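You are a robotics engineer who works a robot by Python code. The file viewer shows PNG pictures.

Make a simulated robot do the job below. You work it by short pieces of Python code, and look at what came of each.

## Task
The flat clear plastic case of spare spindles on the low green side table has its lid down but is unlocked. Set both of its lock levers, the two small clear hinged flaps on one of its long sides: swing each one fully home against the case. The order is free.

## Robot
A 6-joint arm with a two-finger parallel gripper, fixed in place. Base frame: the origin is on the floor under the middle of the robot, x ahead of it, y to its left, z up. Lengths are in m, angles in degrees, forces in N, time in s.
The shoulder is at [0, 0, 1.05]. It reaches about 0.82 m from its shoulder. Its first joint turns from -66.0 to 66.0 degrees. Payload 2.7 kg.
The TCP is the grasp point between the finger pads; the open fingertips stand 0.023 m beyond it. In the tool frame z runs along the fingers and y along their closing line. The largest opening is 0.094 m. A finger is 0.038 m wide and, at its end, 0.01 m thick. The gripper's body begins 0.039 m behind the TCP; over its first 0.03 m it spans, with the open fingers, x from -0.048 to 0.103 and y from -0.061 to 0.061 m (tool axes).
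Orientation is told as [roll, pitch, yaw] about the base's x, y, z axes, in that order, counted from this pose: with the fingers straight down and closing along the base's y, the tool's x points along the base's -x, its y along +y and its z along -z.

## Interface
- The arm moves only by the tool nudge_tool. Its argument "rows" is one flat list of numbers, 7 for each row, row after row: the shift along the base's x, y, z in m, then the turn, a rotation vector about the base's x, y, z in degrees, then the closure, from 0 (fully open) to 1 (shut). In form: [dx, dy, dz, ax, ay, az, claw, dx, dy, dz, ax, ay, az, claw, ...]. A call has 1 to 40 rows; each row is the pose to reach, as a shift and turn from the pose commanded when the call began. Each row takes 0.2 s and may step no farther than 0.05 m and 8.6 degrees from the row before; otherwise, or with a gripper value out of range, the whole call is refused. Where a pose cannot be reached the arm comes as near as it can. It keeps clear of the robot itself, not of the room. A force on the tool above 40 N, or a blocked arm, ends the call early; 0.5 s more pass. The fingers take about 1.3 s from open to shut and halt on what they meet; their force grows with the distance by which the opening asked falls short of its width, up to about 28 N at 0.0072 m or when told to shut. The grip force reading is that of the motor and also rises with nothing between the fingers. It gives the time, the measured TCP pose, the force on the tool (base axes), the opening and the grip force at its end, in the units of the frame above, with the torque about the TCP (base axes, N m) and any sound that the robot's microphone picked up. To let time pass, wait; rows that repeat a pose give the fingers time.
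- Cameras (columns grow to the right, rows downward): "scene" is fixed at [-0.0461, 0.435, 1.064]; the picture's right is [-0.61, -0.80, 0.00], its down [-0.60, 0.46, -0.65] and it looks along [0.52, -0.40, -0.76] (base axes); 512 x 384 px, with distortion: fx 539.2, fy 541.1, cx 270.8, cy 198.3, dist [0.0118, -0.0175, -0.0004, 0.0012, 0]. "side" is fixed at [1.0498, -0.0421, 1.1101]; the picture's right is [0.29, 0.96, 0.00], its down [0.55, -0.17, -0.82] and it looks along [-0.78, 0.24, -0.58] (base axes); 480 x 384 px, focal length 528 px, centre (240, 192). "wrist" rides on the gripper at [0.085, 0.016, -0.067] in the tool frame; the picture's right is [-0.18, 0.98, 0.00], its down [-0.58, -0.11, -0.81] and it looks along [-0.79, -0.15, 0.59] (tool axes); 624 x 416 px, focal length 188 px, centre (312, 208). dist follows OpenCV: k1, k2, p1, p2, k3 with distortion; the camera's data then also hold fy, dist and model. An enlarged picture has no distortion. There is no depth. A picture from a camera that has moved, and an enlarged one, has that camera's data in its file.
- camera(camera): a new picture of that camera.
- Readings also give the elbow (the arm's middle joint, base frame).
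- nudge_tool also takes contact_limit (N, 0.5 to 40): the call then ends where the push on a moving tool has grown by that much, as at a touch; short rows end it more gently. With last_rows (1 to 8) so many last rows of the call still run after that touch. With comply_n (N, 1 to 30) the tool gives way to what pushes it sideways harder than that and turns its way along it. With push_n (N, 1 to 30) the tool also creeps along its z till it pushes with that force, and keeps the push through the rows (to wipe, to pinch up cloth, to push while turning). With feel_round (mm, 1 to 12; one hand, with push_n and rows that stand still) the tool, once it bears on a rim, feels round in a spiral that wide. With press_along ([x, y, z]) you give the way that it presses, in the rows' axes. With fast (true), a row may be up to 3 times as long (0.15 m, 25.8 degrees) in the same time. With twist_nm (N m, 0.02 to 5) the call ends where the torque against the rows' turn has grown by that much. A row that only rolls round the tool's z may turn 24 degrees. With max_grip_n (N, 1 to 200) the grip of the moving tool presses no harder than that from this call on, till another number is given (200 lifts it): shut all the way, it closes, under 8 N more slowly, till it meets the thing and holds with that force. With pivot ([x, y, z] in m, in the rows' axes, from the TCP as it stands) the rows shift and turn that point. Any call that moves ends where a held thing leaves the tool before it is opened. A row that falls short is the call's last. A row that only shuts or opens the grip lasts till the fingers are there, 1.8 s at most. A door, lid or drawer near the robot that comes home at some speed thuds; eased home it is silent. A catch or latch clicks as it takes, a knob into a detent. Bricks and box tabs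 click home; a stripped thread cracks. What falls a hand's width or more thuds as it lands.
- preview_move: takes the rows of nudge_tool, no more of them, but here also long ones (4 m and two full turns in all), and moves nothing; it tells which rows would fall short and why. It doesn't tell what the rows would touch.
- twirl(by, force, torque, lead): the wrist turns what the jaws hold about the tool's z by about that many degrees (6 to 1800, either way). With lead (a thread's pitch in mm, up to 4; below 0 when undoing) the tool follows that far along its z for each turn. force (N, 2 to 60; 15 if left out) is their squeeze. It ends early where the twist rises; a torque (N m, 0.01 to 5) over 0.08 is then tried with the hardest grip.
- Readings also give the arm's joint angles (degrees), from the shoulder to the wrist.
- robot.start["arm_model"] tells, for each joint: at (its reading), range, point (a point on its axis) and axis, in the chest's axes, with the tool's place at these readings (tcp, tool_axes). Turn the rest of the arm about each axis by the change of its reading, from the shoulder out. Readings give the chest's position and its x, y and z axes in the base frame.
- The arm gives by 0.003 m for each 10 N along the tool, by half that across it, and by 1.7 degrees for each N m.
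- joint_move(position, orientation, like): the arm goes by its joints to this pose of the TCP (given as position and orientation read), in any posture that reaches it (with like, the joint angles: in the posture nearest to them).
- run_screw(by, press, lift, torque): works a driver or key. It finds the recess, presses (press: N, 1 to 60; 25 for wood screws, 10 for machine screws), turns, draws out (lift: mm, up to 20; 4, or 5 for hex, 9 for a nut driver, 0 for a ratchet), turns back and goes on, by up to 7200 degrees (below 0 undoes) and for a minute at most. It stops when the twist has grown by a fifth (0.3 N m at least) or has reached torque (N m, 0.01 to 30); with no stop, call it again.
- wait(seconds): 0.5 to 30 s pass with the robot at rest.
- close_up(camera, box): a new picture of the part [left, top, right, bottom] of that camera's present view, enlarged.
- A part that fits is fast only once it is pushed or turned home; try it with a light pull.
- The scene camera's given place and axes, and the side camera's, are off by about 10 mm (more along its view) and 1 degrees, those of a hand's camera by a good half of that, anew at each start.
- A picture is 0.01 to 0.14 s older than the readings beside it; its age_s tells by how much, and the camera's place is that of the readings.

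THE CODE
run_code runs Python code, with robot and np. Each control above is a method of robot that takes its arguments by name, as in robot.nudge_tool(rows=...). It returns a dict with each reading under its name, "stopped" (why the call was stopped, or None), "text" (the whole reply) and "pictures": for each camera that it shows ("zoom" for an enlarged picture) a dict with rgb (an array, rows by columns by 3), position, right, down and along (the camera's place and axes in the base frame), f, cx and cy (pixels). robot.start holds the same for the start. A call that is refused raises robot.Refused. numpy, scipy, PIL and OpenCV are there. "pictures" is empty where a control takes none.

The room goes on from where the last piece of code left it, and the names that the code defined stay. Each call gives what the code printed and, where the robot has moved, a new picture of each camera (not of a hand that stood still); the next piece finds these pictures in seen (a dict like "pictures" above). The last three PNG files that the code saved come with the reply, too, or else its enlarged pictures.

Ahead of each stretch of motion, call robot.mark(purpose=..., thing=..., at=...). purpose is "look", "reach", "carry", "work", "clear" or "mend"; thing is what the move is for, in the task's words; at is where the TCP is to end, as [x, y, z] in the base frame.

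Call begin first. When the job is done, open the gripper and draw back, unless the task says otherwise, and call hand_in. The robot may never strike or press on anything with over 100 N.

Request:
begin()

```text
The code runs in /workdir/runs/start0.
t: 0.0
position: [0.4053, 0.2, 0.5962]
orientation: [0.0, 0.0, 0.1]
force: [-0.1, -0.4, 0.3]
moment: [-0.04, 0.01, 0.02]
width: 0.094
gripper_force: 0.0
joint angles: [-32.5, 82.7, 0.0, 78.8, 0.0, 18.6, 32.5]
elbow: [0.2717, 0.1724, 1.06]
chest position: [-0.0002, -0.0005, 1.0509]
chest axes: [[1.0, 0.0, 0.0], [0.0, 1.0, 0.0], [0.0, 0.0, 1.0]]
at 0 s; pictures: scene, wrist, side
```

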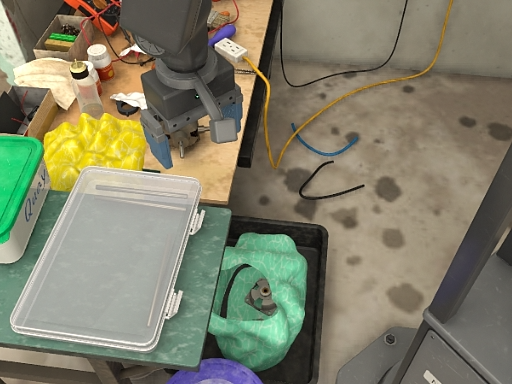

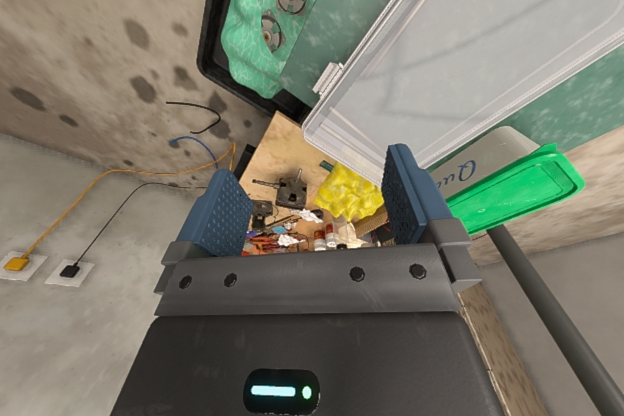

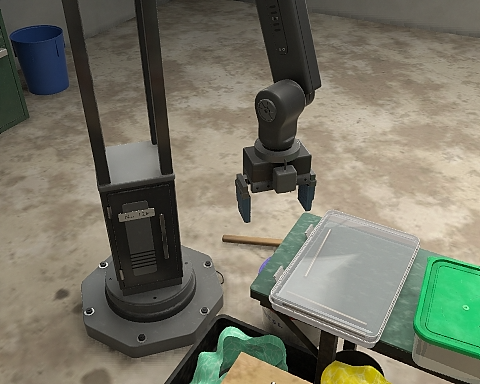

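```python
from PIL import Image
print(robot.start.keys())
print(robot.start['arm_model'])
for k,v in robot.start['pictures'].items():
    print(k,{a:b for a,b in v.items() if a!='rgb'})
z1=robot.close_up(camera='scene',box=[150,190,230,250])
z2=robot.close_up(camera='scene',box=[130,275,210,335])
z3=robot.close_up(camera='side',box=[255,205,355,285])
for z in (z1,z2,z3):
    print({a:b for a,b in z['pictures']['zoom'].items() if a!='rgb'}, z['pictures']['zoom']['rgb'].shape)
```

```text
dict_keys(['stopped', 'text', 't', 'position', 'orientation', 'force', 'moment', 'width', 'gripper_force', 'joint angles', 'elbow', 'chest position', 'chest axes', 'pictures', 'arm_model'])
{'at': [-32.51, 82.7, 0.0, 78.75, 0.01, 18.55, 32.5], 'range': [[-64.0, 64.0], [-84.0, 118.0], [0.0, 0.0], [2.0, 147.0], [-164.0, 164.0], [-115.0, 115.0], [-172.0, 172.0]], 'point': [[0.0, 0.0, -0.117], [0.0, 0.0, 0.0], [0.0803, 0.0512, 0.0122], [0.2707, 0.1725, 0.0127], [0.3207, 0.2044, -0.0754], [0.4052, 0.2006, -0.2817], [0.4052, 0.2006, -0.3467]], 'axis': [[0.0, 0.0, -1.0], [-0.5375, 0.8433, 0.0], [0.0, 0.0, 0.0], [-0.5375, 0.8433, 0.0], [0.2682, 0.171, -0.9481], [-0.5373, 0.8434, 0.0001], [-0.0002, 0.0, -1.0]], 'slides': [False, False, False, False, False, False, False], 'tcp': [0.4052, 0.2006, -0.4537], 'tool_axes': [[-1.0, 0.0, 0.0002], [0.0, 1.0, 0.0], [-0.0002, 0.0, -1.0]]}
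scene {'position': array([-0.0461,  0.435 ,  1.064 ]), 'right': array([-0.6054, -0.7959,  0.    ]), 'down': array([-0.6023,  0.4581, -0.6537]), 'along': array([ 0.5203, -0.3958, -0.7567]), 'f': 539.2, 'cx': 270.8, 'cy': 198.3, 'fy': 541.1, 'dist': array([ 0.0118, -0.0175, -0.0004,  0.0012,  0.    ]), 'model': 'radial', 'age_s': 0.09}
wrist {'position': array([0.3198, 0.2161, 0.6645]), 'right': array([1.849e-01, 9.827e-01, 7.000e-04]), 'down': array([ 0.5816, -0.1101,  0.8059]), 'along': array([ 0.7921, -0.1486, -0.592 ]), 'f': 187.5, 'cx': 312.0, 'cy': 208.0, 'age_s': 0.095}
side {'position': array([ 1.0498, -0.0421,  1.1101]), 'right': array([0.2884, 0.9575, 0.    ]), 'down': array([ 0.5522, -0.1663, -0.8169]), 'along': array([-0.7822,  0.2356, -0.5767]), 'f': 527.5, 'cx': 240.0, 'cy': 192.0, 'age_s': 0.104}
{'position': array([-0.0461,  0.435 ,  1.064 ]), 'right': array([-0.6054, -0.7959,  0.    ]), 'down': array([-0.6023,  0.4581, -0.6537]), 'along': array([ 0.5203, -0.3958, -0.7567]), 'f': 3449.8, 'cx': 773.1, 'cy': 53.4, 'age_s': 0.09} (384, 512, 3)
{'position': array([-0.0461,  0.435 ,  1.064 ]), 'right': array([-0.6054, -0.7959,  0.    ]), 'down': array([-0.6023,  0.4581, -0.6537]), 'along': array([ 0.5203, -0.3958, -0.7567]), 'f': 3449.8, 'cx': 900.9, 'cy': -488.3, 'age_s': 0.09} (384, 512, 3)
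{'position': array([ 1.0498, -0.0421,  1.1101]), 'right': array([0.2884, 0.9575, 0.    ]), 'down': array([ 0.5522, -0.1663, -0.8169]), 'along': array([-0.7822,  0.2356, -0.5767]), 'f': 2532.1, 'cx': -72.0, 'cy': -62.4, 'age_s': 0.104} (384, 480, 3)
at 0 s; pictures: 002_zoom.png, 003_zoom.png, 004_zoom.png
```

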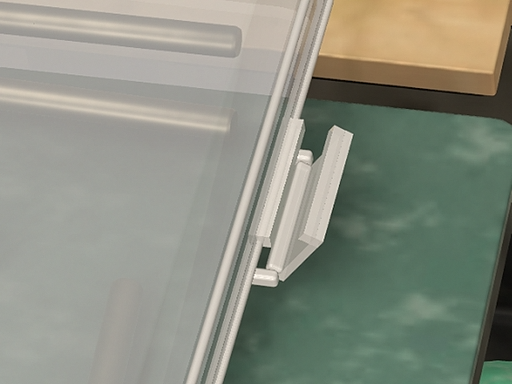

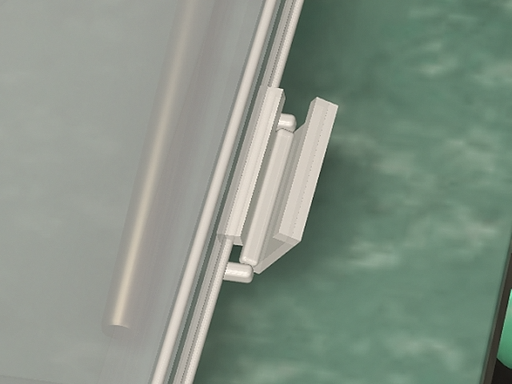

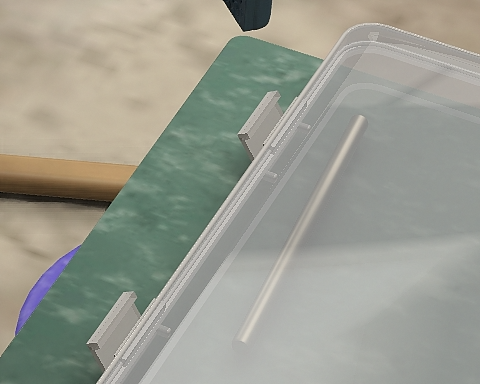

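```python
def zoom(cam,box,name=None,scale=2):
    z=robot.close_up(camera=cam,box=box)['pictures']['zoom']
    if name:
        im=Image.fromarray(z['rgb']); im=im.resize((im.width*scale,im.height*scale),Image.LANCZOS); im.save(name)
    return z
zA=zoom('side',[295,218,325,242],'a.png')
zB=zoom('side',[265,260,295,284],'b.png')
zW=zoom('wrist',[295,52,370,102],'c.png')
for z in (zA,zB,zW): print({a:b for a,b in z.items() if a!='rgb'})
```

```text
{'position': array([ 1.0498, -0.0421,  1.1101]), 'right': array([0.2884, 0.9575, 0.    ]), 'down': array([ 0.5522, -0.1663, -0.8169]), 'along': array([-0.7822,  0.2356, -0.5767]), 'f': 8440.3, 'cx': -880.0, 'cy': -416.0, 'age_s': 0.104}
{'position': array([ 1.0498, -0.0421,  1.1101]), 'right': array([0.2884, 0.9575, 0.    ]), 'down': array([ 0.5522, -0.1663, -0.8169]), 'along': array([-0.7822,  0.2356, -0.5767]), 'f': 8440.3, 'cx': -400.0, 'cy': -1088.0, 'age_s': 0.104}
{'position': array([0.3198, 0.2161, 0.6645]), 'right': array([1.849e-01, 9.827e-01, 7.000e-04]), 'down': array([ 0.5816, -0.1101,  0.8059]), 'along': array([ 0.7921, -0.1486, -0.592 ]), 'f': 1559.9, 'cx': 141.4, 'cy': 1297.9, 'age_s': 0.095}
at 0 s; pictures: a.png, b.png, c.png
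```

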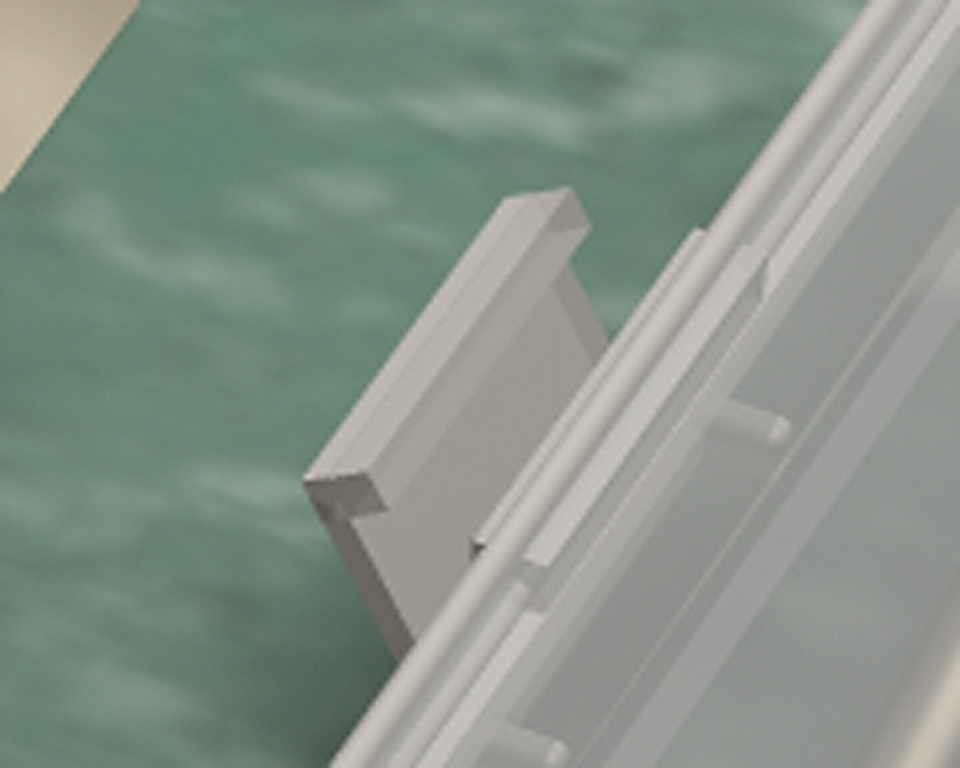

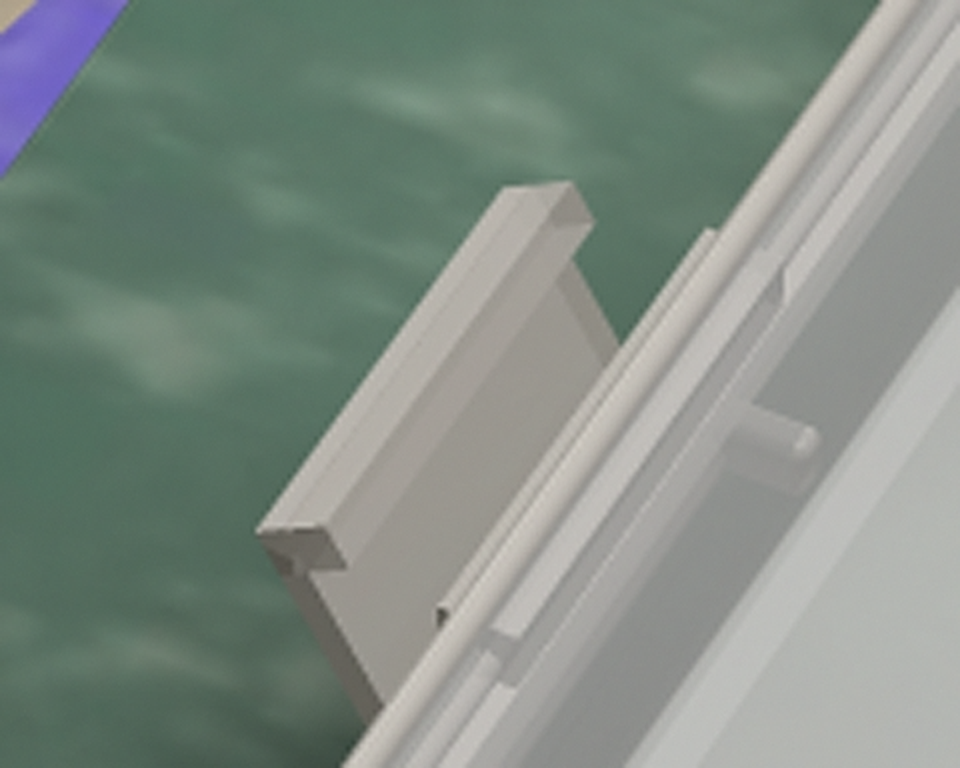

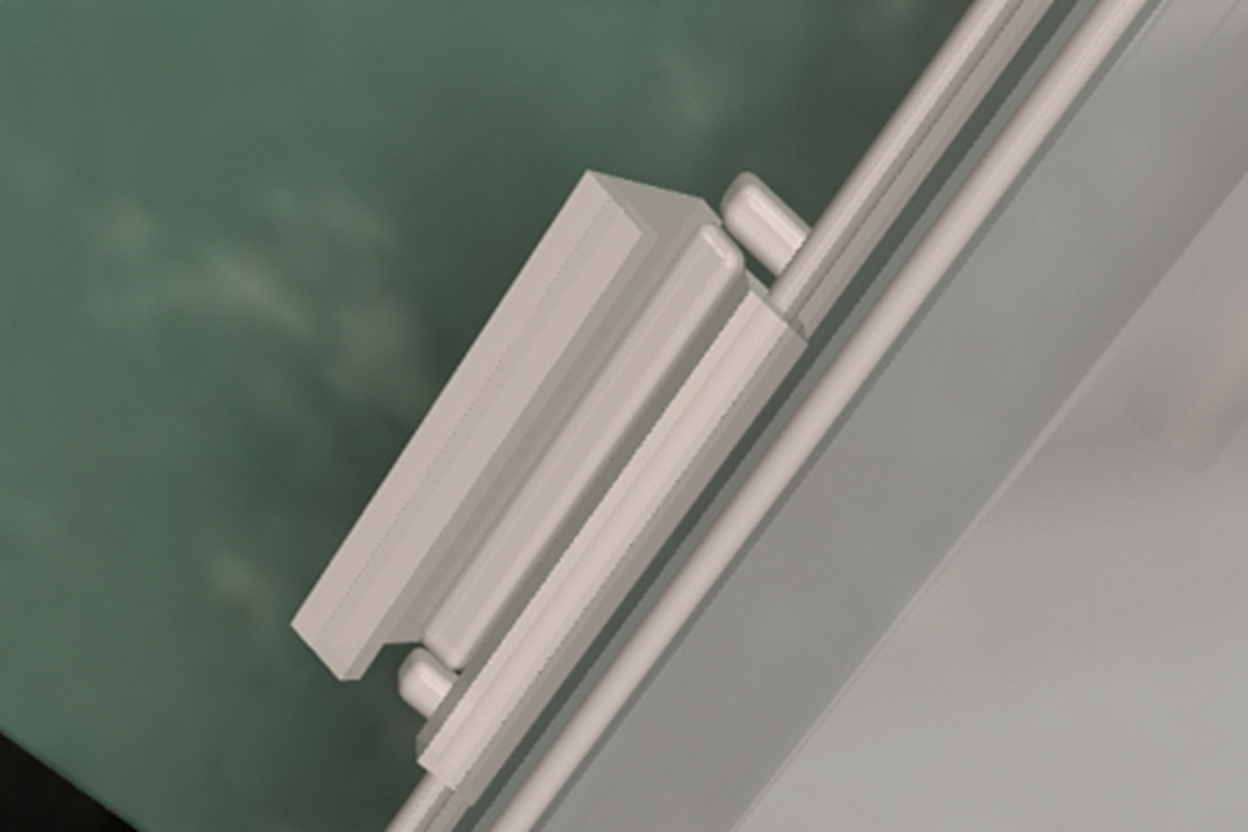

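```python
sF=zoom('scene',[176,204,216,240],'a.png')
sN=zoom('scene',[154,285,194,321],'b.png')
sAll=zoom('scene',[0,150,280,384],'c.png')
for z in (sF,sN,sAll): print({a:b for a,b in z.items() if a!='rgb'}, z['rgb'].shape)
```

```text
{'position': array([-0.0461,  0.435 ,  1.064 ]), 'right': array([-0.6054, -0.7959,  0.    ]), 'down': array([-0.6023,  0.4581, -0.6537]), 'along': array([ 0.5203, -0.3958, -0.7567]), 'f': 5769.4, 'cx': 1056.6, 'cy': -61.1, 'age_s': 0.09} (384, 512, 3)
{'position': array([-0.0461,  0.435 ,  1.064 ]), 'right': array([-0.6054, -0.7959,  0.    ]), 'down': array([-0.6023,  0.4581, -0.6537]), 'along': array([ 0.5203, -0.3958, -0.7567]), 'f': 5769.4, 'cx': 1291.9, 'cy': -924.6, 'age_s': 0.09} (384, 512, 3)
{'position': array([-0.0461,  0.435 ,  1.064 ]), 'right': array([-0.6054, -0.7959,  0.    ]), 'down': array([-0.6023,  0.4581, -0.6537]), 'along': array([ 0.5203, -0.3958, -0.7567]), 'f': 887.9, 'cx': 448.1, 'cy': 79.2, 'age_s': 0.09} (384, 512, 3)
at 0 s; pictures: a.png, b.png, c.png
```

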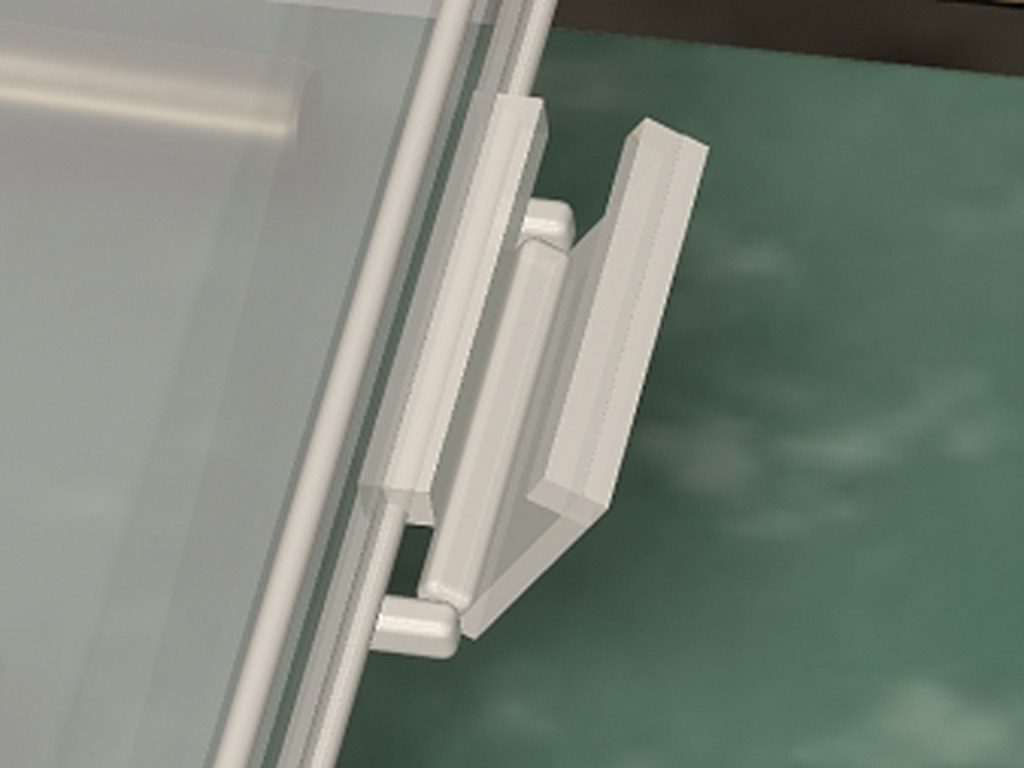

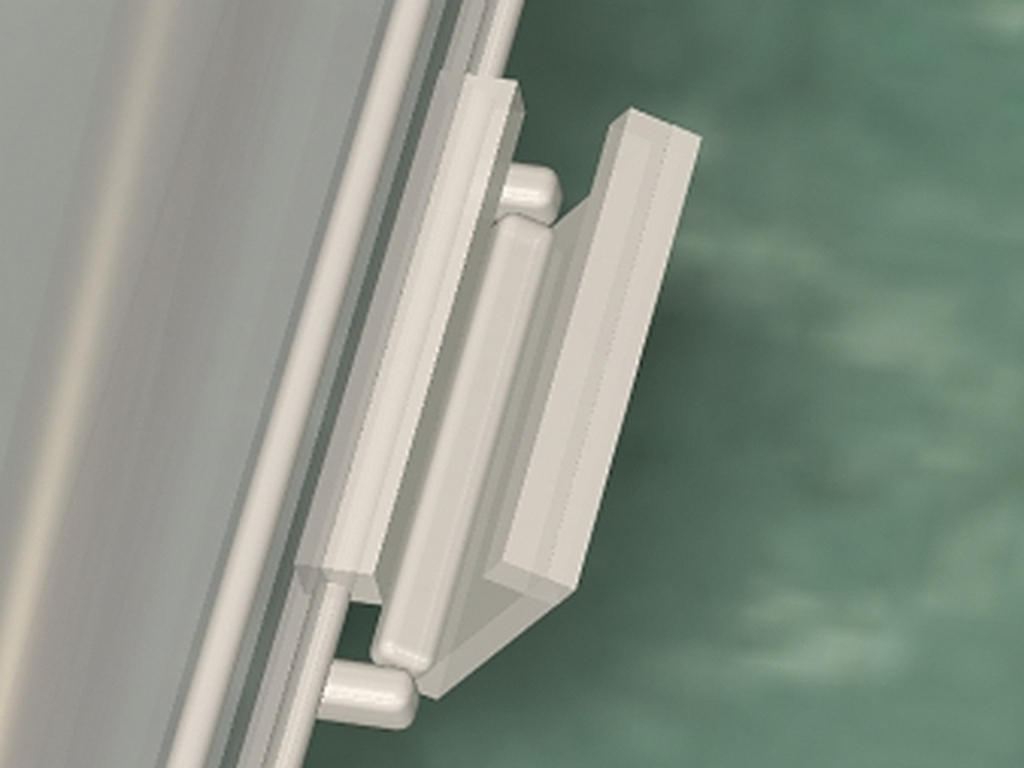

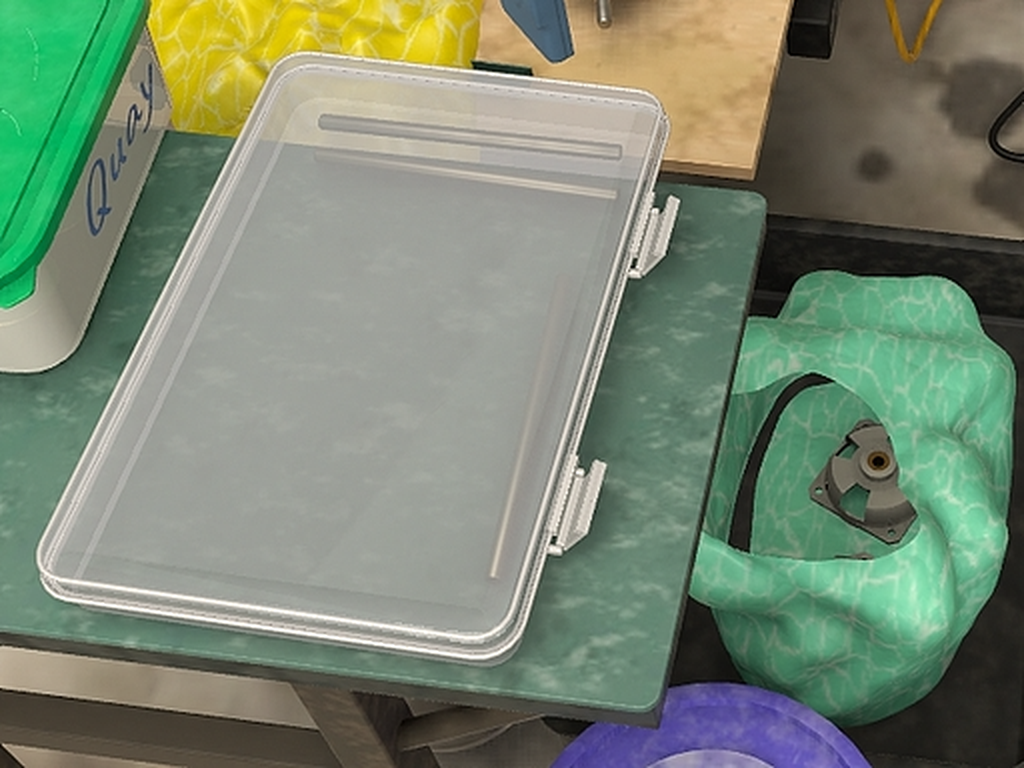

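```python
def ray(z,u,v,s=2):
    u=(u+0.5)/s-0.5 if False else u/s; v=v/s
    d=z['along']+z['right']*(u-z['cx'])/z['f']+z['down']*(v-z['cy'])/z.get('fy',z['f'])
    return np.array(z['position']),d/np.linalg.norm(d)
def tri(*rs):
    A=np.zeros((3,3));b=np.zeros(3)
    for o,d in rs:
        M=np.eye(3)-np.outer(d,d);A+=M;b+=M@o
    p=np.linalg.solve(A,b)
    return p,[round(float(np.linalg.norm(np.cross(p-o,d)))*1000,1) for o,d in rs]
def proj(z,p,s=1):
    q=np.array(p)-z['position'];w=q@z['along']
    return np.array([z['cx']+z['f']*(q@z['right'])/w,z['cy']+z.get('fy',z['f'])*(q@z['down'])/w])*s
np.set_printoptions(precision=4,suppress=True)
obs={
'F_out_far':[(sF,708,148),(zB,257,532),(zW,291,625)],
'F_out_near':[(sF,609,505),(zB,503,187),(zW,589,170)],
'F_in_far':[(sF,646,117),(zB,325,526),(zW,341,680)],
'F_in_near':[(sF,545,479),(zB,572,181),(zW,642,232)],
'F_lip_far':[(sF,542,98),(zB,437,610),(zW,419,762)],
'F_lip_near':[(sF,429,492),(zB,707,228),(zW,751,290)],
'N_out_far':[(sN,702,137),(zA,304,482)],
'N_out_near':[(sN,578,586),(zA,506,199)],
'N_in_far':[(sN,632,108),(zA,366,472)],
'N_in_near':[(sN,503,560),(zA,571,186)],
'N_lip_far':[(sN,517,81),(zA,472,541)],
'N_lip_near':[(sN,375,574),(zA,696,229)],
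}
for k,o in obs.items():
    rs=[ray(*a) for a in o]
    print(k,tri(*rs[:2]), tri(*rs) if len(rs)>2 else '')
g1=zoom('scene',[130,95,250,185],'a.png')
g2=zoom('side',[225,160,325,240],'b.png')
g3=zoom('side',[240,195,440,355],'c.png')
```

```text
F_out_far (array([0.4172, 0.2073, 0.4484]), [2.2, 2.2]) (array([0.412 , 0.2056, 0.4457]), [5.1, 5.8, 8.7])
F_out_near (array([0.3951, 0.2297, 0.4484]), [2.5, 2.5]) (array([0.3907, 0.2276, 0.4461]), [4.1, 6.2, 8.4])
F_in_far (array([0.4202, 0.2101, 0.4509]), [2.2, 2.2]) (array([0.415 , 0.2084, 0.448 ]), [5.2, 5.8, 8.8])
F_in_near (array([0.398 , 0.2327, 0.4506]), [2.5, 2.5]) (array([0.3936, 0.2304, 0.4482]), [4.1, 6.3, 8.6])
F_lip_far (array([0.427 , 0.2143, 0.4496]), [2.1, 2.1]) (array([0.4218, 0.2126, 0.4464]), [5.4, 5.8, 9.0])
F_lip_near (array([0.4026, 0.2391, 0.4494]), [2.5, 2.5]) (array([0.3982, 0.2368, 0.4468]), [4.3, 6.4, 8.8])
N_out_far (array([0.3206, 0.3057, 0.4481]), [3.7, 3.7]) 
N_out_near (array([0.2987, 0.328 , 0.4482]), [4.0, 4.0]) 
N_in_far (array([0.3236, 0.3085, 0.4505]), [3.6, 3.6]) 
N_in_near (array([0.3015, 0.331 , 0.4507]), [4.0, 4.0]) 
N_lip_far (array([0.3302, 0.3128, 0.4493]), [3.5, 3.5]) 
N_lip_near (array([0.3062, 0.3374, 0.4493]), [4.1, 4.1])
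at 0 s; pictures: a.png, b.png, c.png
```

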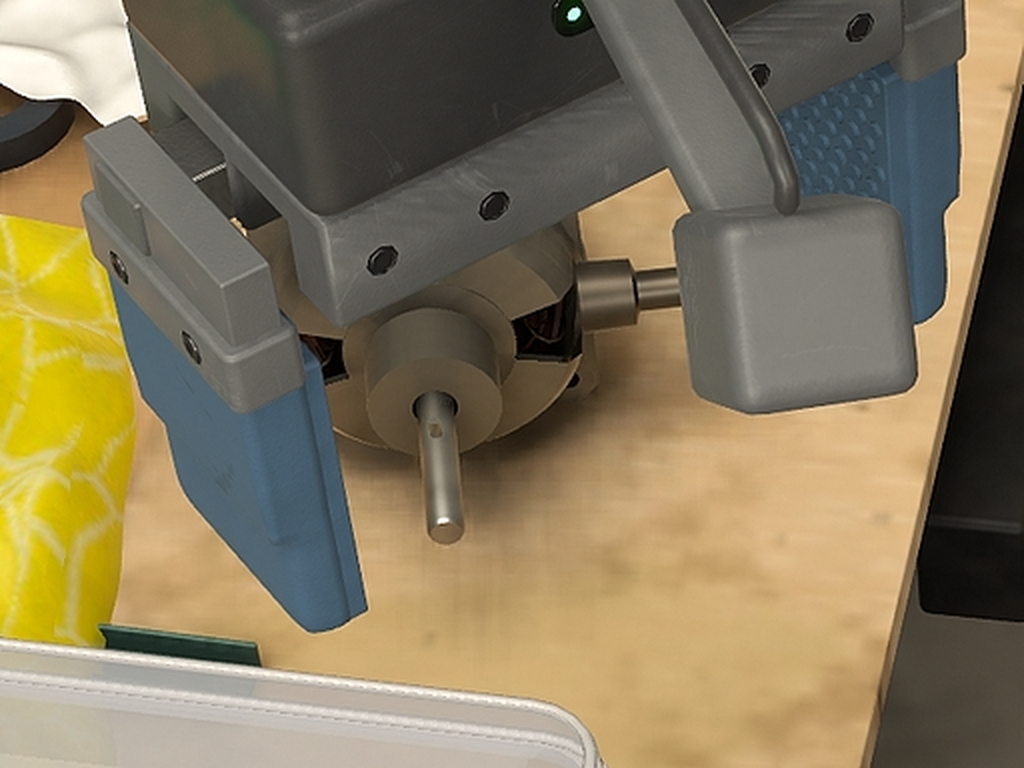

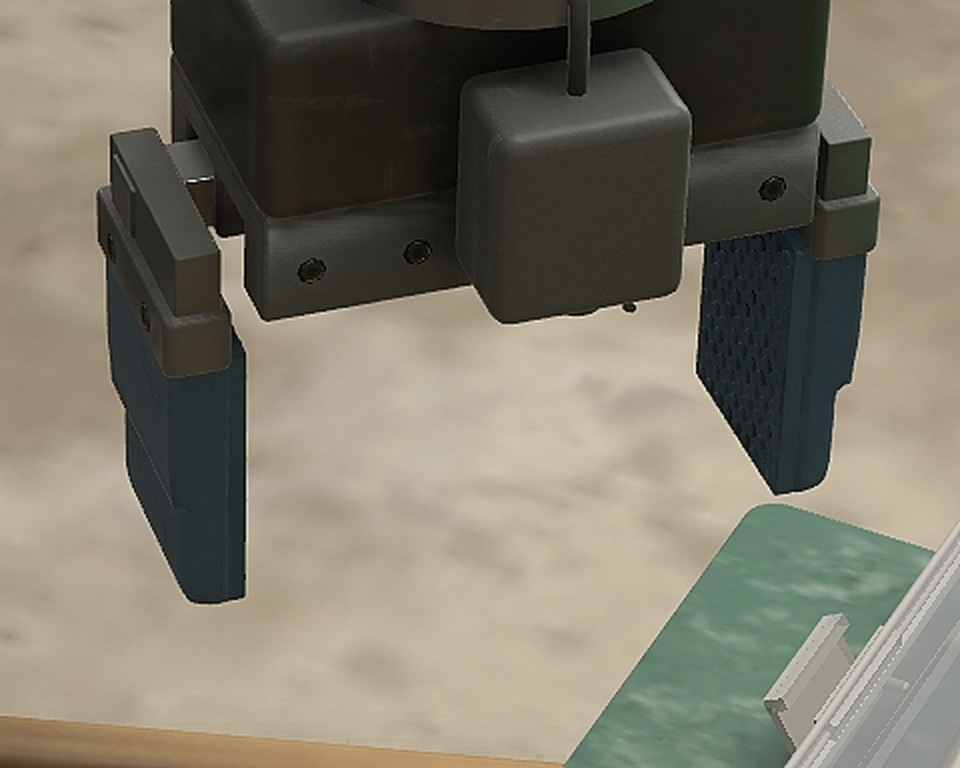

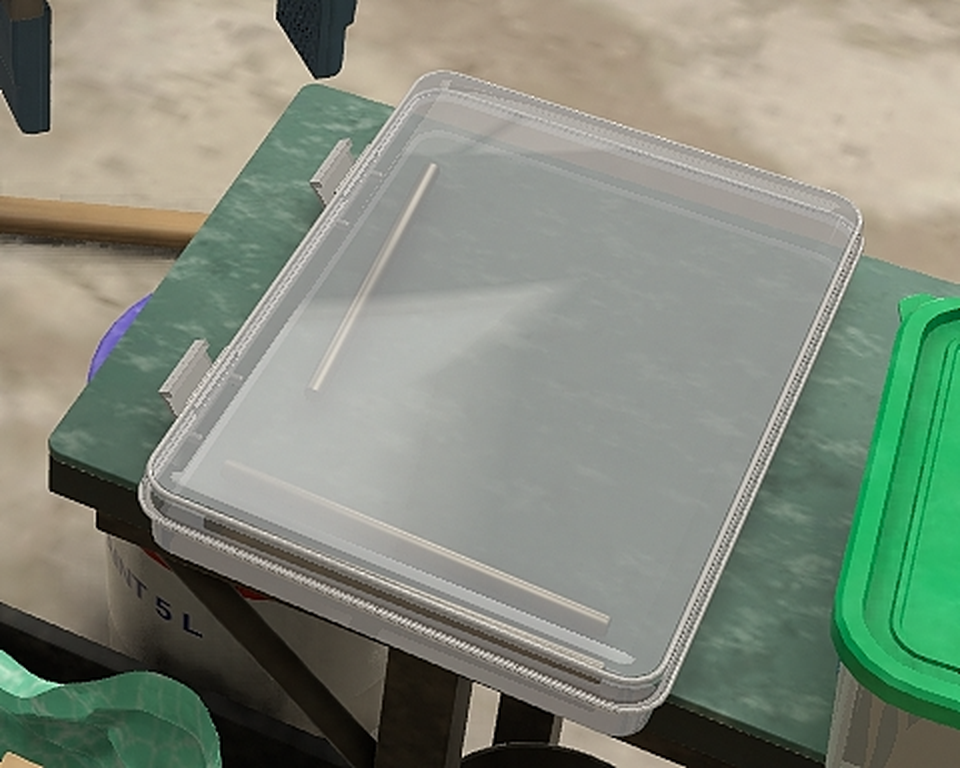

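```python
w1=zoom('wrist',[160,150,340,270],'a.png')
w2=zoom('wrist',[320,130,500,250],'b.png')
w3=zoom('wrist',[240,0,540,200],'c.png')
```

```text
at 0 s; pictures: a.png, b.png, c.png
```

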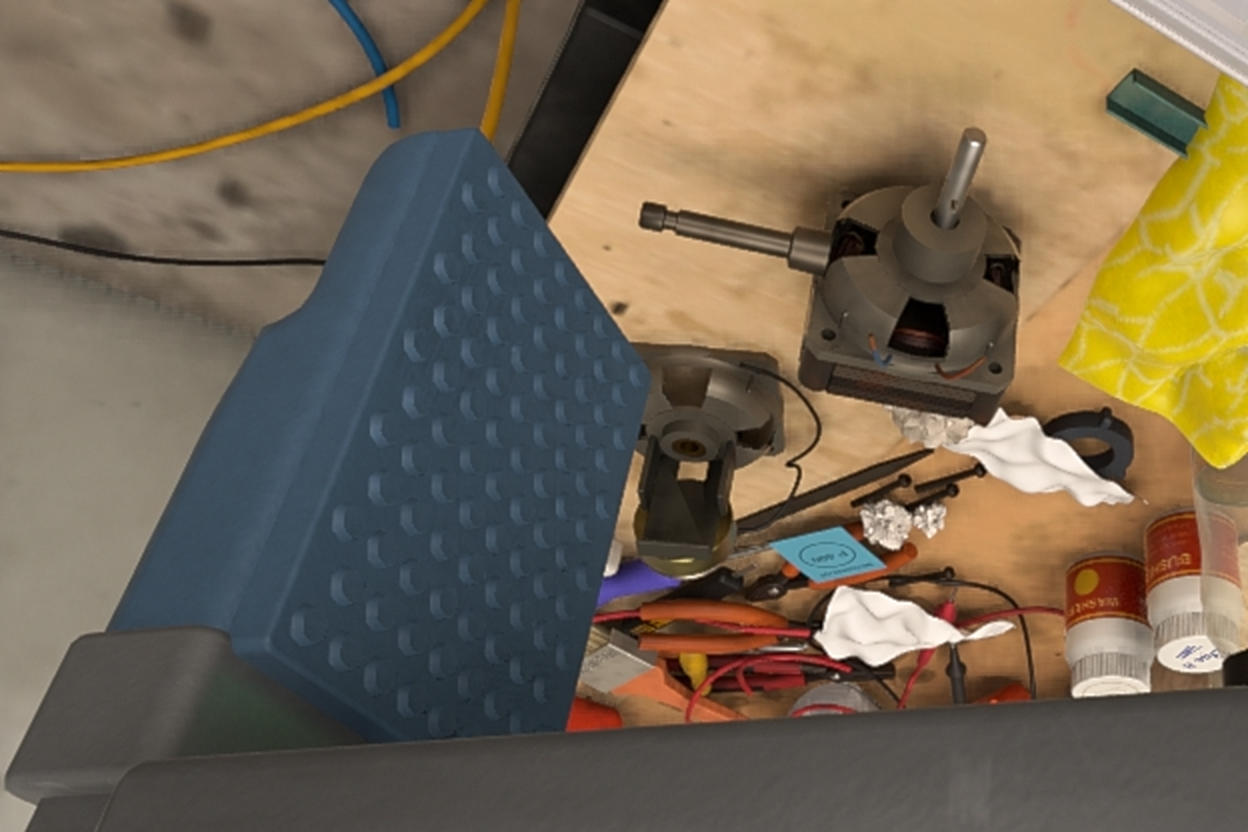

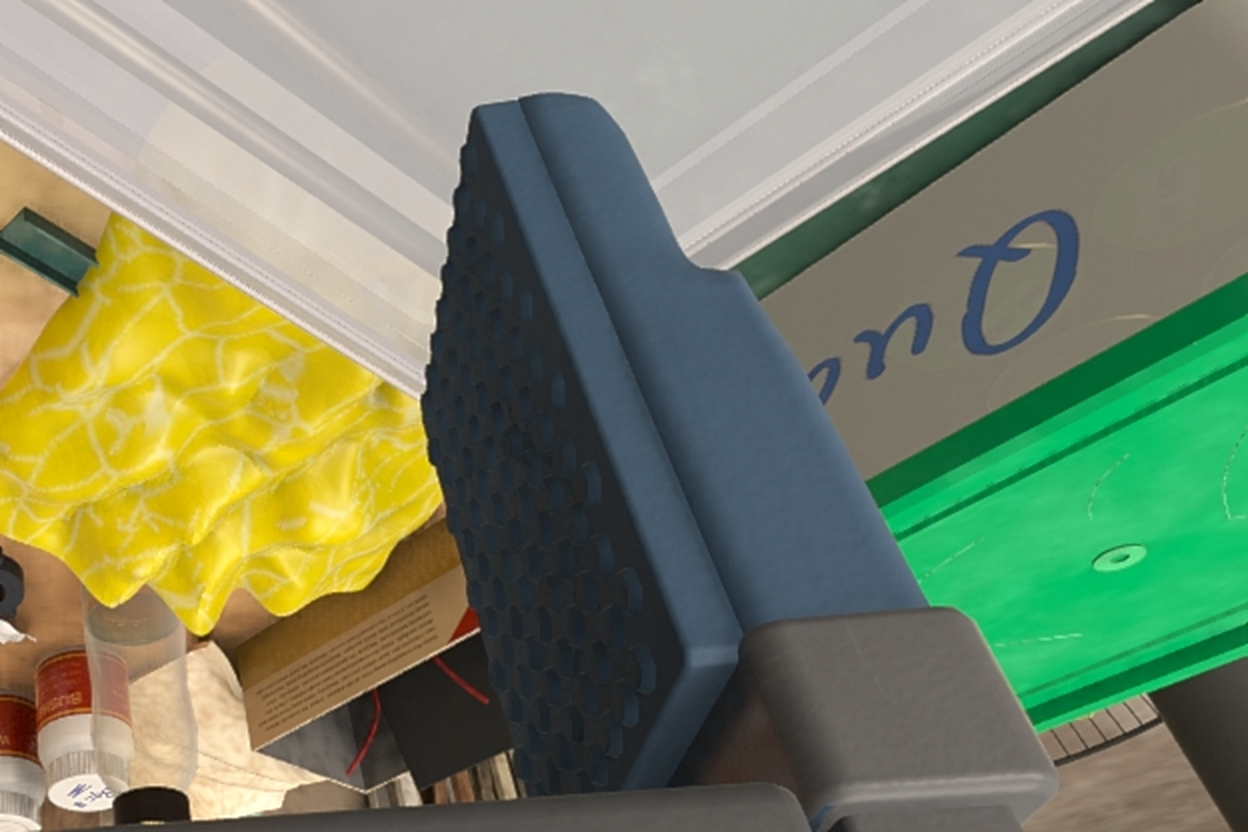

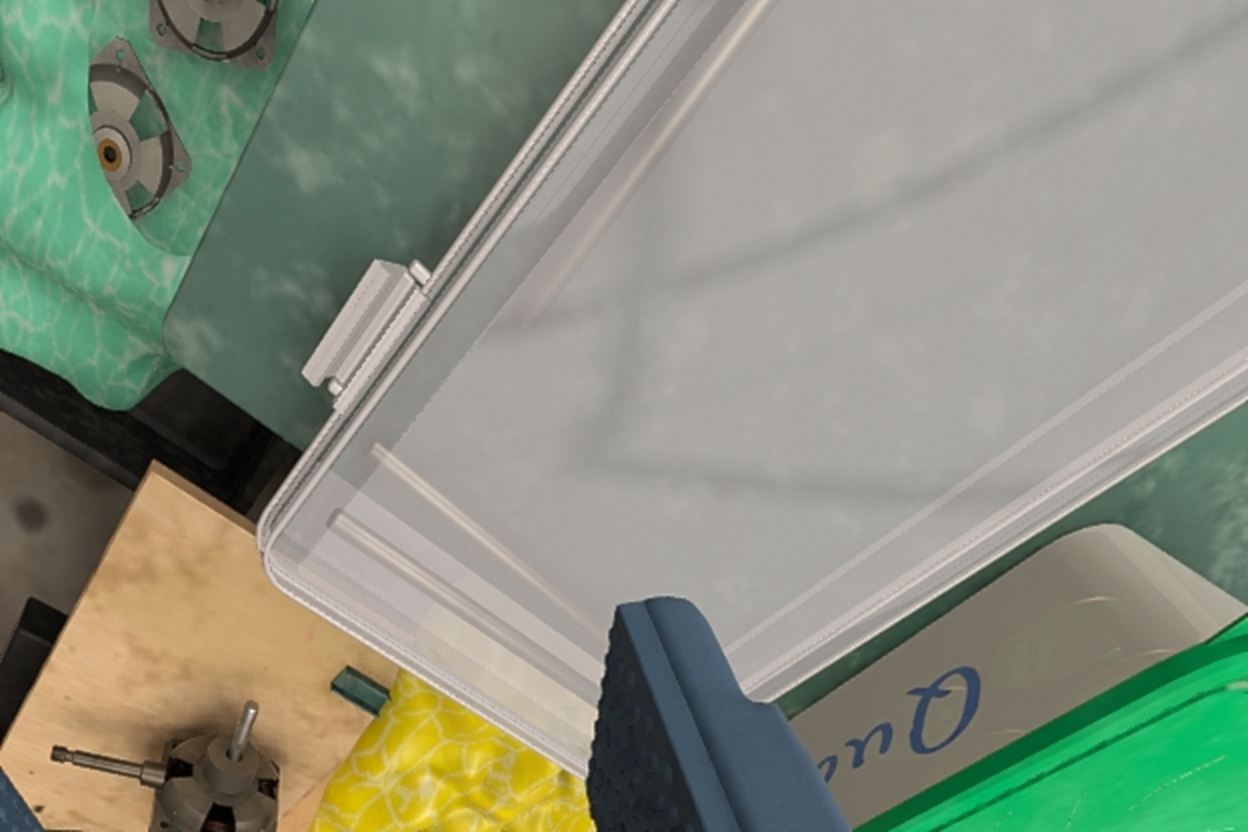

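```python
from scipy.optimize import least_squares
from scipy.spatial.transform import Rotation as Rot
R0=np.diag([-1.,1,-1])
def toolR(o): return Rot.from_euler('xyz',o,degrees=True).as_matrix()@R0
P0=np.array(robot.start['position']);T0=toolR(robot.start['orientation'])
W0=robot.start['pictures']['wrist']
def camR(z): return np.array([z['right'],z['down'],z['along']]).T
def kind(z):
    p=np.array(z['position'])
    return 0 if abs(p[2]-1.064)<1e-3 else 1 if abs(p[2]-1.1101)<1e-3 else 2
def corr(z,C):
    c=C[kind(z)];R=camR(z);R2=R@Rot.from_rotvec(c[3:]).as_matrix()
    q=dict(z);q.update(position=np.array(z['position'])+R@c[:3],right=R2[:,0],down=R2[:,1],along=R2[:,2]);return q
obs['shaft']=[(g1,446,529),(w1,973,136)]
obs['wood']=[(sAll,754,169),(w3,156,472)]
# tool points: (pose, fn(G), pic, u, v)
tip=lambda sx,sy,w=0.094:(lambda G:np.array([sx*G[0],sy*(w/2+G[1]),G[2]]))
scr=lambda sx,sy,i:(lambda G:np.array([sx*G[3],sy*G[4+i],G[6]]))
ps0=(P0,T0)
tobs=[(ps0,tip(1,1),g1,367,607),(ps0,tip(-1,-1),g2,245,596),(ps0,tip(-1,1),g2,776,493),(ps0,tip(1,1),g2,697,372),
(ps0,tip(1,-1),w1,477,128),(ps0,tip(-1,-1),w1,651,372),(ps0,tip(1,1),w2,473,107),(ps0,tip(-1,1),w2,424,402),
(ps0,scr(1,1,0),g1,383,260),(ps0,scr(1,1,1),g1,494,206),(ps0,scr(1,-1,1),g1,757,75),(ps0,scr(1,-1,0),g1,860,27),
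(ps0,scr(-1,-1,0),g2,311,270),(ps0,scr(-1,-1,1),g2,416,252),(ps0,scr(-1,1,0),g2,772,188),
(ps0,scr(1,-1,0),W0,370,564),(ps0,scr(1,-1,1),W0,461,560),(ps0,scr(1,1,1),W0,715,548),(ps0,scr(1,1,0),W0,837,543)]
G0=np.array([0.019,0,0.023,0.02,0.045,0.027,-0.047]);Gs=np.array([0.0007,0.0007,0.0005,.02,.02,.02,.02])
def bundle():
    keys=list(obs)
    x0=np.concatenate([np.zeros(18),G0]+[tri(*[ray(*a) for a in obs[k]])[0] for k in keys])
    sig=np.array([[.007,.007,.012,.012,.012,.012]]*2+[[.004,.004,.006,.008,.008,.008]])
    def res(x):
        C=x[:18].reshape(3,6);G=x[18:25];X=x[25:].reshape(-1,3);r=[(C/sig).ravel(),(G-G0)/Gs]
        for k,p in zip(keys,X):
            for z,u,v in obs[k]:
                s=np.hypot(1.5,2*z['f']*0.00015/np.linalg.norm(p-z['position']))
                r.append((proj(corr(z,C),p,2)-[u,v])/s)
        for (P,T),fn,z,u,v in tobs:
            p=P+T@fn(G);s=np.hypot(1.5,2*z['f']*0.0005/np.linalg.norm(p-z['position']))
            r.append((proj(corr(z,C),p,2)-[u,v])/s)
        D=dict(zip(keys,X))
        r.append(np.array([D['F_lip_far'][2]-D['N_lip_near'][2],D['F_lip_near'][2]-D['N_lip_far'][2]])/0.0003)
        return np.concatenate(r)
    s=least_squares(res,x0,x_scale=0.01)
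    cov=np.linalg.inv(s.jac.T@s.jac);sd=np.sqrt(np.diag(cov))
    print('cost',s.cost,len(s.fun),'max',np.abs(s.fun).max())
    return s.x[:18].reshape(3,6),s.x[18:25],dict(zip(keys,s.x[25:].reshape(-1,3))),dict(zip(keys,sd[25:].reshape(-1,3)))
C,G,X,SD=bundle()
print(C,G)
for k in X: print(k,X[k],SD[k])
```

```text
cost 14.692328389488909 133 max 2.1164885351026834
[[ 0.0017 -0.0035  0.0008 -0.0254  0.0097  0.005 ]
 [-0.0008  0.      0.0008 -0.0147 -0.0119 -0.0008]
 [ 0.0022 -0.0035  0.0001 -0.0032 -0.0034 -0.0079]] [ 0.0181  0.0005  0.023   0.0265  0.039   0.0215 -0.0476]
F_out_far [0.4105 0.2003 0.4242] [0.0007 0.0005 0.0016]
F_out_near [0.3884 0.2231 0.4243] [0.0007 0.0005 0.0016]
F_in_far [0.4136 0.2032 0.4268] [0.0006 0.0005 0.0015]
F_in_near [0.3914 0.226  0.4267] [0.0006 0.0005 0.0015]
F_lip_far [0.4204 0.2076 0.4255] [0.0007 0.0005 0.0015]
F_lip_near [0.3961 0.2326 0.4256] [0.0006 0.0005 0.0015]
N_out_far [0.314  0.2999 0.4242] [0.001  0.001  0.0016]
N_out_near [0.292  0.3224 0.4243] [0.0012 0.0012 0.0016]
N_in_far [0.317  0.3027 0.4267] [0.001  0.001  0.0016]
N_in_near [0.2949 0.3255 0.4269] [0.0012 0.0012 0.0016]
N_lip_far [0.3237 0.3071 0.4256] [0.001  0.001  0.0016]
N_lip_near [0.2997 0.3321 0.4255] [0.0012 0.0013 0.0016]
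shaft [0.5865 0.1408 0.357 ] [0.006  0.0024 0.007 ]
wood [0.4777 0.1212 0.3211] [0.003  0.002  0.0056]
at 0 s; pictures: none, as the robot has not moved
```

```python
def frame():
    global u,n,OF,ON
    u=X['F_lip_far']-X['N_lip_near'];u[2]=0;u/=np.linalg.norm(u);n=np.array([-u[1],u[0],0])
    OF=(X['F_lip_far']+X['F_lip_near'])/2;ON=(X['N_lip_far']+X['N_lip_near'])/2
frame();ez=np.array([0,0,1.])
print(u,n,OF,ON,np.degrees(np.arctan2(u[1],u[0])))
def loc(p,O): d=np.array(p)-O;return np.round(np.array([d@u,d@n,d[2]])*1000,1)
def onpl(z,a,b,p,nn,s=2):
    o,d=ray(corr(z,C),a,b,s);return o+d*((p-o)@nn)/(d@nn)
for k in X: print(k,loc(X[k],OF if k[0]=='F' else ON))
for nm,px in dict(outtop=(578,586),intop=(503,560),hookbot=(484,577),outbot=(438,699),inbot=(417,690),hinge=(402,662)).items():
    print(nm,loc(onpl(sN,*px,X['N_out_near'],u),ON))
for nm,px in dict(lipbot=(380,604),lipin=(295,565)).items():
    print(nm,loc(onpl(sN,*px,X['N_lip_near'],u),ON))
# lines along u: intersect planes
def line(a,b):
    A=[];B=[]
    for z,x,y in (a,b):
        o,d=ray(corr(z,C),x,y);m=np.cross(d,u);A.append(m);B.append(m@o)
    A.append(u);B.append(u@OF);return loc(np.linalg.solve(A,B),OF)
print('lid top bead',line((sF,345,380),(zB,615,380)),line((sF,345,380),(zW,830,400)))
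print('table edge',line((sAll,712,450),(g3,170,268)))
print('table corner',loc(tri(ray(corr(sAll,C),657,706),ray(corr(g3,C),311,85))[0],OF),loc(tri(ray(corr(sAll,C),764,196),ray(corr(g3,C),50,446))[0],OF))
for px in [(655,100),(290,57),(42,570),(505,635)]:
    print('case corner',loc(onpl(sAll,*px,OF+ez*0.01,ez),OF))
for px in [(70,362),(165,130)]:
    print('tub foot',loc(onpl(sAll,*px,OF-ez*0.025,ez),OF))
```

```text
[ 0.6961 -0.7179  0.    ] [0.7179 0.6961 0.    ] [0.4082 0.2201 0.4255] [0.3117 0.3196 0.4256] -45.88507621557914
F_out_far [ 15.8 -12.2  -1.4]
F_out_near [-16.  -12.2  -1.2]
F_in_far [15.8 -8.   1.2]
F_in_near [-16.   -7.9   1.2]
F_lip_far [17.4 -0.  -0. ]
F_lip_near [-17.4   0.    0. ]
N_out_far [ 15.8 -12.1  -1.4]
N_out_near [-15.7 -12.1  -1.3]
N_in_far [15.8 -8.   1.2]
N_in_near [-15.9  -7.9   1.3]
N_lip_far [17.3 -0.   0. ]
N_lip_near [-17.3   0.   -0. ]
shaft [319.7  72.8 -68.5]
wood [ 258.   -18.9 -104.5]
outtop [-15.7 -12.2  -1.2]
intop [-15.7  -7.8   1. ]
hookbot [-15.7  -6.2  -1.7]
outbot [-15.7  -0.8 -19.3]
inbot [-15.7   0.4 -18.5]
hinge [-15.7   0.8 -14.8]
lipbot [-17.3   0.2  -3.9]
lipin [-17.3   5.   -0.1]
lid top bead [-0.   4.9 10.3] [-0.   2.7 17.9]
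table edge [ -0.  -49.3 -23.2]
table corner [-211.   -50.1  -25.1] [ 41.  -45.  -24.3]
case corner [64.1  9.5 10. ]
case corner [ 65.8 189.2  10. ]
case corner [-204.9  188.6   10. ]
case corner [-205.4    5.    10. ]
tub foot [-94.  240.8 -25. ]
tub foot [ 40.  252.8 -25. ]
at 0 s; pictures: none, as the robot has not moved
```

```python
TH=np.radians(15)
def Tgoal():
    y=n*np.cos(TH)+ez*np.sin(TH);z=n*np.sin(TH)-ez*np.cos(TH);return np.array([np.cross(y,z),y,z]).T
def tcp_for(O,w,ni=0.0475,zl=0.010):
    T=Tgoal();return O+n*ni+ez*zl-T[:,1]*w/2-T[:,2]*0.023
cl=lambda w:1-w/0.094
cmd=dict(p=P0.copy(),T=T0.copy(),c=0.)
def rows_to(pts):
    out=[]
    for p,T,c in pts:
        out+=list(p-cmd['p'])+list(Rot.from_matrix(T@cmd['T'].T).as_rotvec(degrees=True))+[c]
    return [float(x) for x in out]
def seg(p,T,c,N):
    rv=Rot.from_matrix(T@cmd['T'].T).as_rotvec();o=[]
    for i in range(1,N+1):
        t=i/N;s=t*t*(3-2*t)
        o.append((cmd['p']+(p-cmd['p'])*s,Rot.from_rotvec(rv*s).as_matrix()@cmd['T'],cmd['c']+(c-cmd['c'])*min(1,i/6)))
    return o
def go(pts,**k):
    r=robot.nudge_tool(rows=rows_to(pts),**k);print(r['text'])
    if r['stopped']: cmd.update(p=np.array(r['position']),T=pts[-1][1],c=pts[-1][2])
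    else: cmd.update(p=pts[-1][0],T=pts[-1][1],c=pts[-1][2])
    return r
WO=0.068
hov=tcp_for(OF,WO)+ez*0.035
pts=seg(hov,Tgoal(),cl(WO),10)
print(hov,Tgoal())
print(robot.preview_move(rows=rows_to(pts+[(tcp_for(OF,WO)-ez*.005,Tgoal(),.3),(tcp_for(OF,.045),Tgoal(),.3),(tcp_for(ON,WO),Tgoal(),.3)]))['text'])
```

```text
[0.4145 0.2262 0.484 ] [[-0.6961  0.6935  0.1858]
 [ 0.7179  0.6724  0.1802]
 [ 0.      0.2588 -0.9659]]
would fall short: row 13 (row 13: the arm can't take that pose from this posture; short by 0.047 m and 1.0 degrees; no clear posture reaches the last pose from here; it does with the tool turned by [10.0, 10.0, 4.0] degrees about the base axes)
at 0 s; pictures: scene, wrist, side
```

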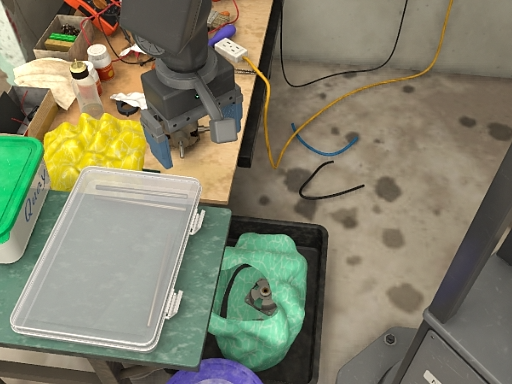

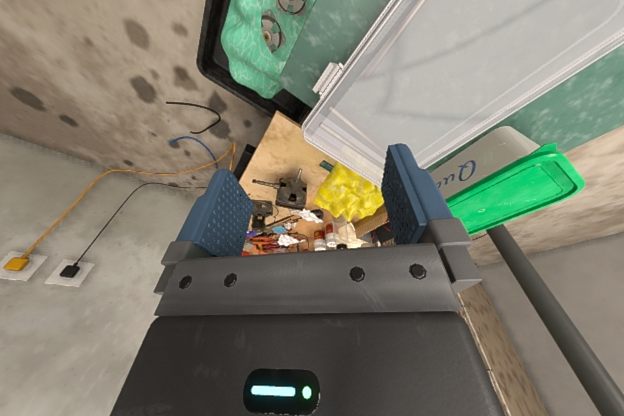

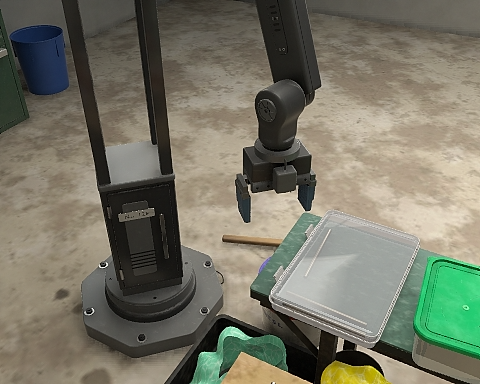

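```python
AM=robot.start['arm_model'];CH=np.array([0,0,1.05]);q0=np.array(AM['at']);rng=np.array(AM['range']);idx=[0,1,3,4,5,6]
def fk(q):
    R=np.eye(3);t=np.zeros(3)
    for i in idx:
        a=np.array(AM['axis'][i]);p=np.array(AM['point'][i]);Ri=Rot.from_rotvec(a/np.linalg.norm(a)*np.radians(q[i]-q0[i])).as_matrix()
        t=t+R@(p-Ri@p);R=R@Ri
    return CH+R@np.array(AM['tcp'])+t,R@np.array(AM['tool_axes']).T
def ik(p,T,qs=q0):
    def f(x):
        q=q0.copy();q[idx]=x;a,B=fk(q);return np.concatenate([(a-p)*1000,Rot.from_matrix(B@T.T).as_rotvec(degrees=True)*3])
    s=least_squares(f,np.array(qs)[idx]);q=q0.copy();q[idx]=s.x;return np.round(q,1),round(s.cost,3)
for th in (0,5,10,15,20):
    TH=np.radians(th)
    for nm,O in (('F',OF),('N',ON)):
        print(th,nm,ik(tcp_for(O,WO),Tgoal()))
TH=np.radians(15)
print(rng.T)
```

```text
0 F (array([-34.6, 116.7,   0. ,  29.6,  -0. ,  33.7,  80.5]), np.float64(0.0))
0 N (array([-51.7, 112.5,   0. ,  40.1,  -0. ,  27.4,  97.6]), np.float64(0.0))
5 F (array([-34.3, 113.8,   0. ,  37.5,   2.1,  23.7,  78.3]), np.float64(0.0))
5 N (array([-52. , 110.7,   0. ,  46.7,  -2.3,  17.7, 100. ]), np.float64(0.0))
10 F (array([-33.9, 112.6,   0. ,  42.1,   6.6,  15.6,  73.6]), np.float64(0.0))
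10 N (array([-46. , 108.2,   0. ,  61.8, -87.8,   0.3, 179.7]), np.float64(0.001))
15 F (array([-33.2, 112.3,   0. ,  43.9,  17.3,   9.4,  62.4]), np.float64(0.0))
15 N (array([-51.7, 109.9,   0. ,  54.6,  -7.3,   1. , 104.7]), np.float64(16.178))
20 F (array([-31.5, 112.8,   0. ,  42.7,  41.1,   6.5,  37.1]), np.float64(0.0))
20 N (array([-51.5, 110.7,   0. ,  51.3,  32.2,  -3.1,  64.8]), np.float64(6.501))
[[ -64.  -84.    0.    2. -164. -115. -172.]
 [  64.  118.    0.  147.  164.  115.  172.]]
at 0 s; pictures: none, as the robot has not moved
```

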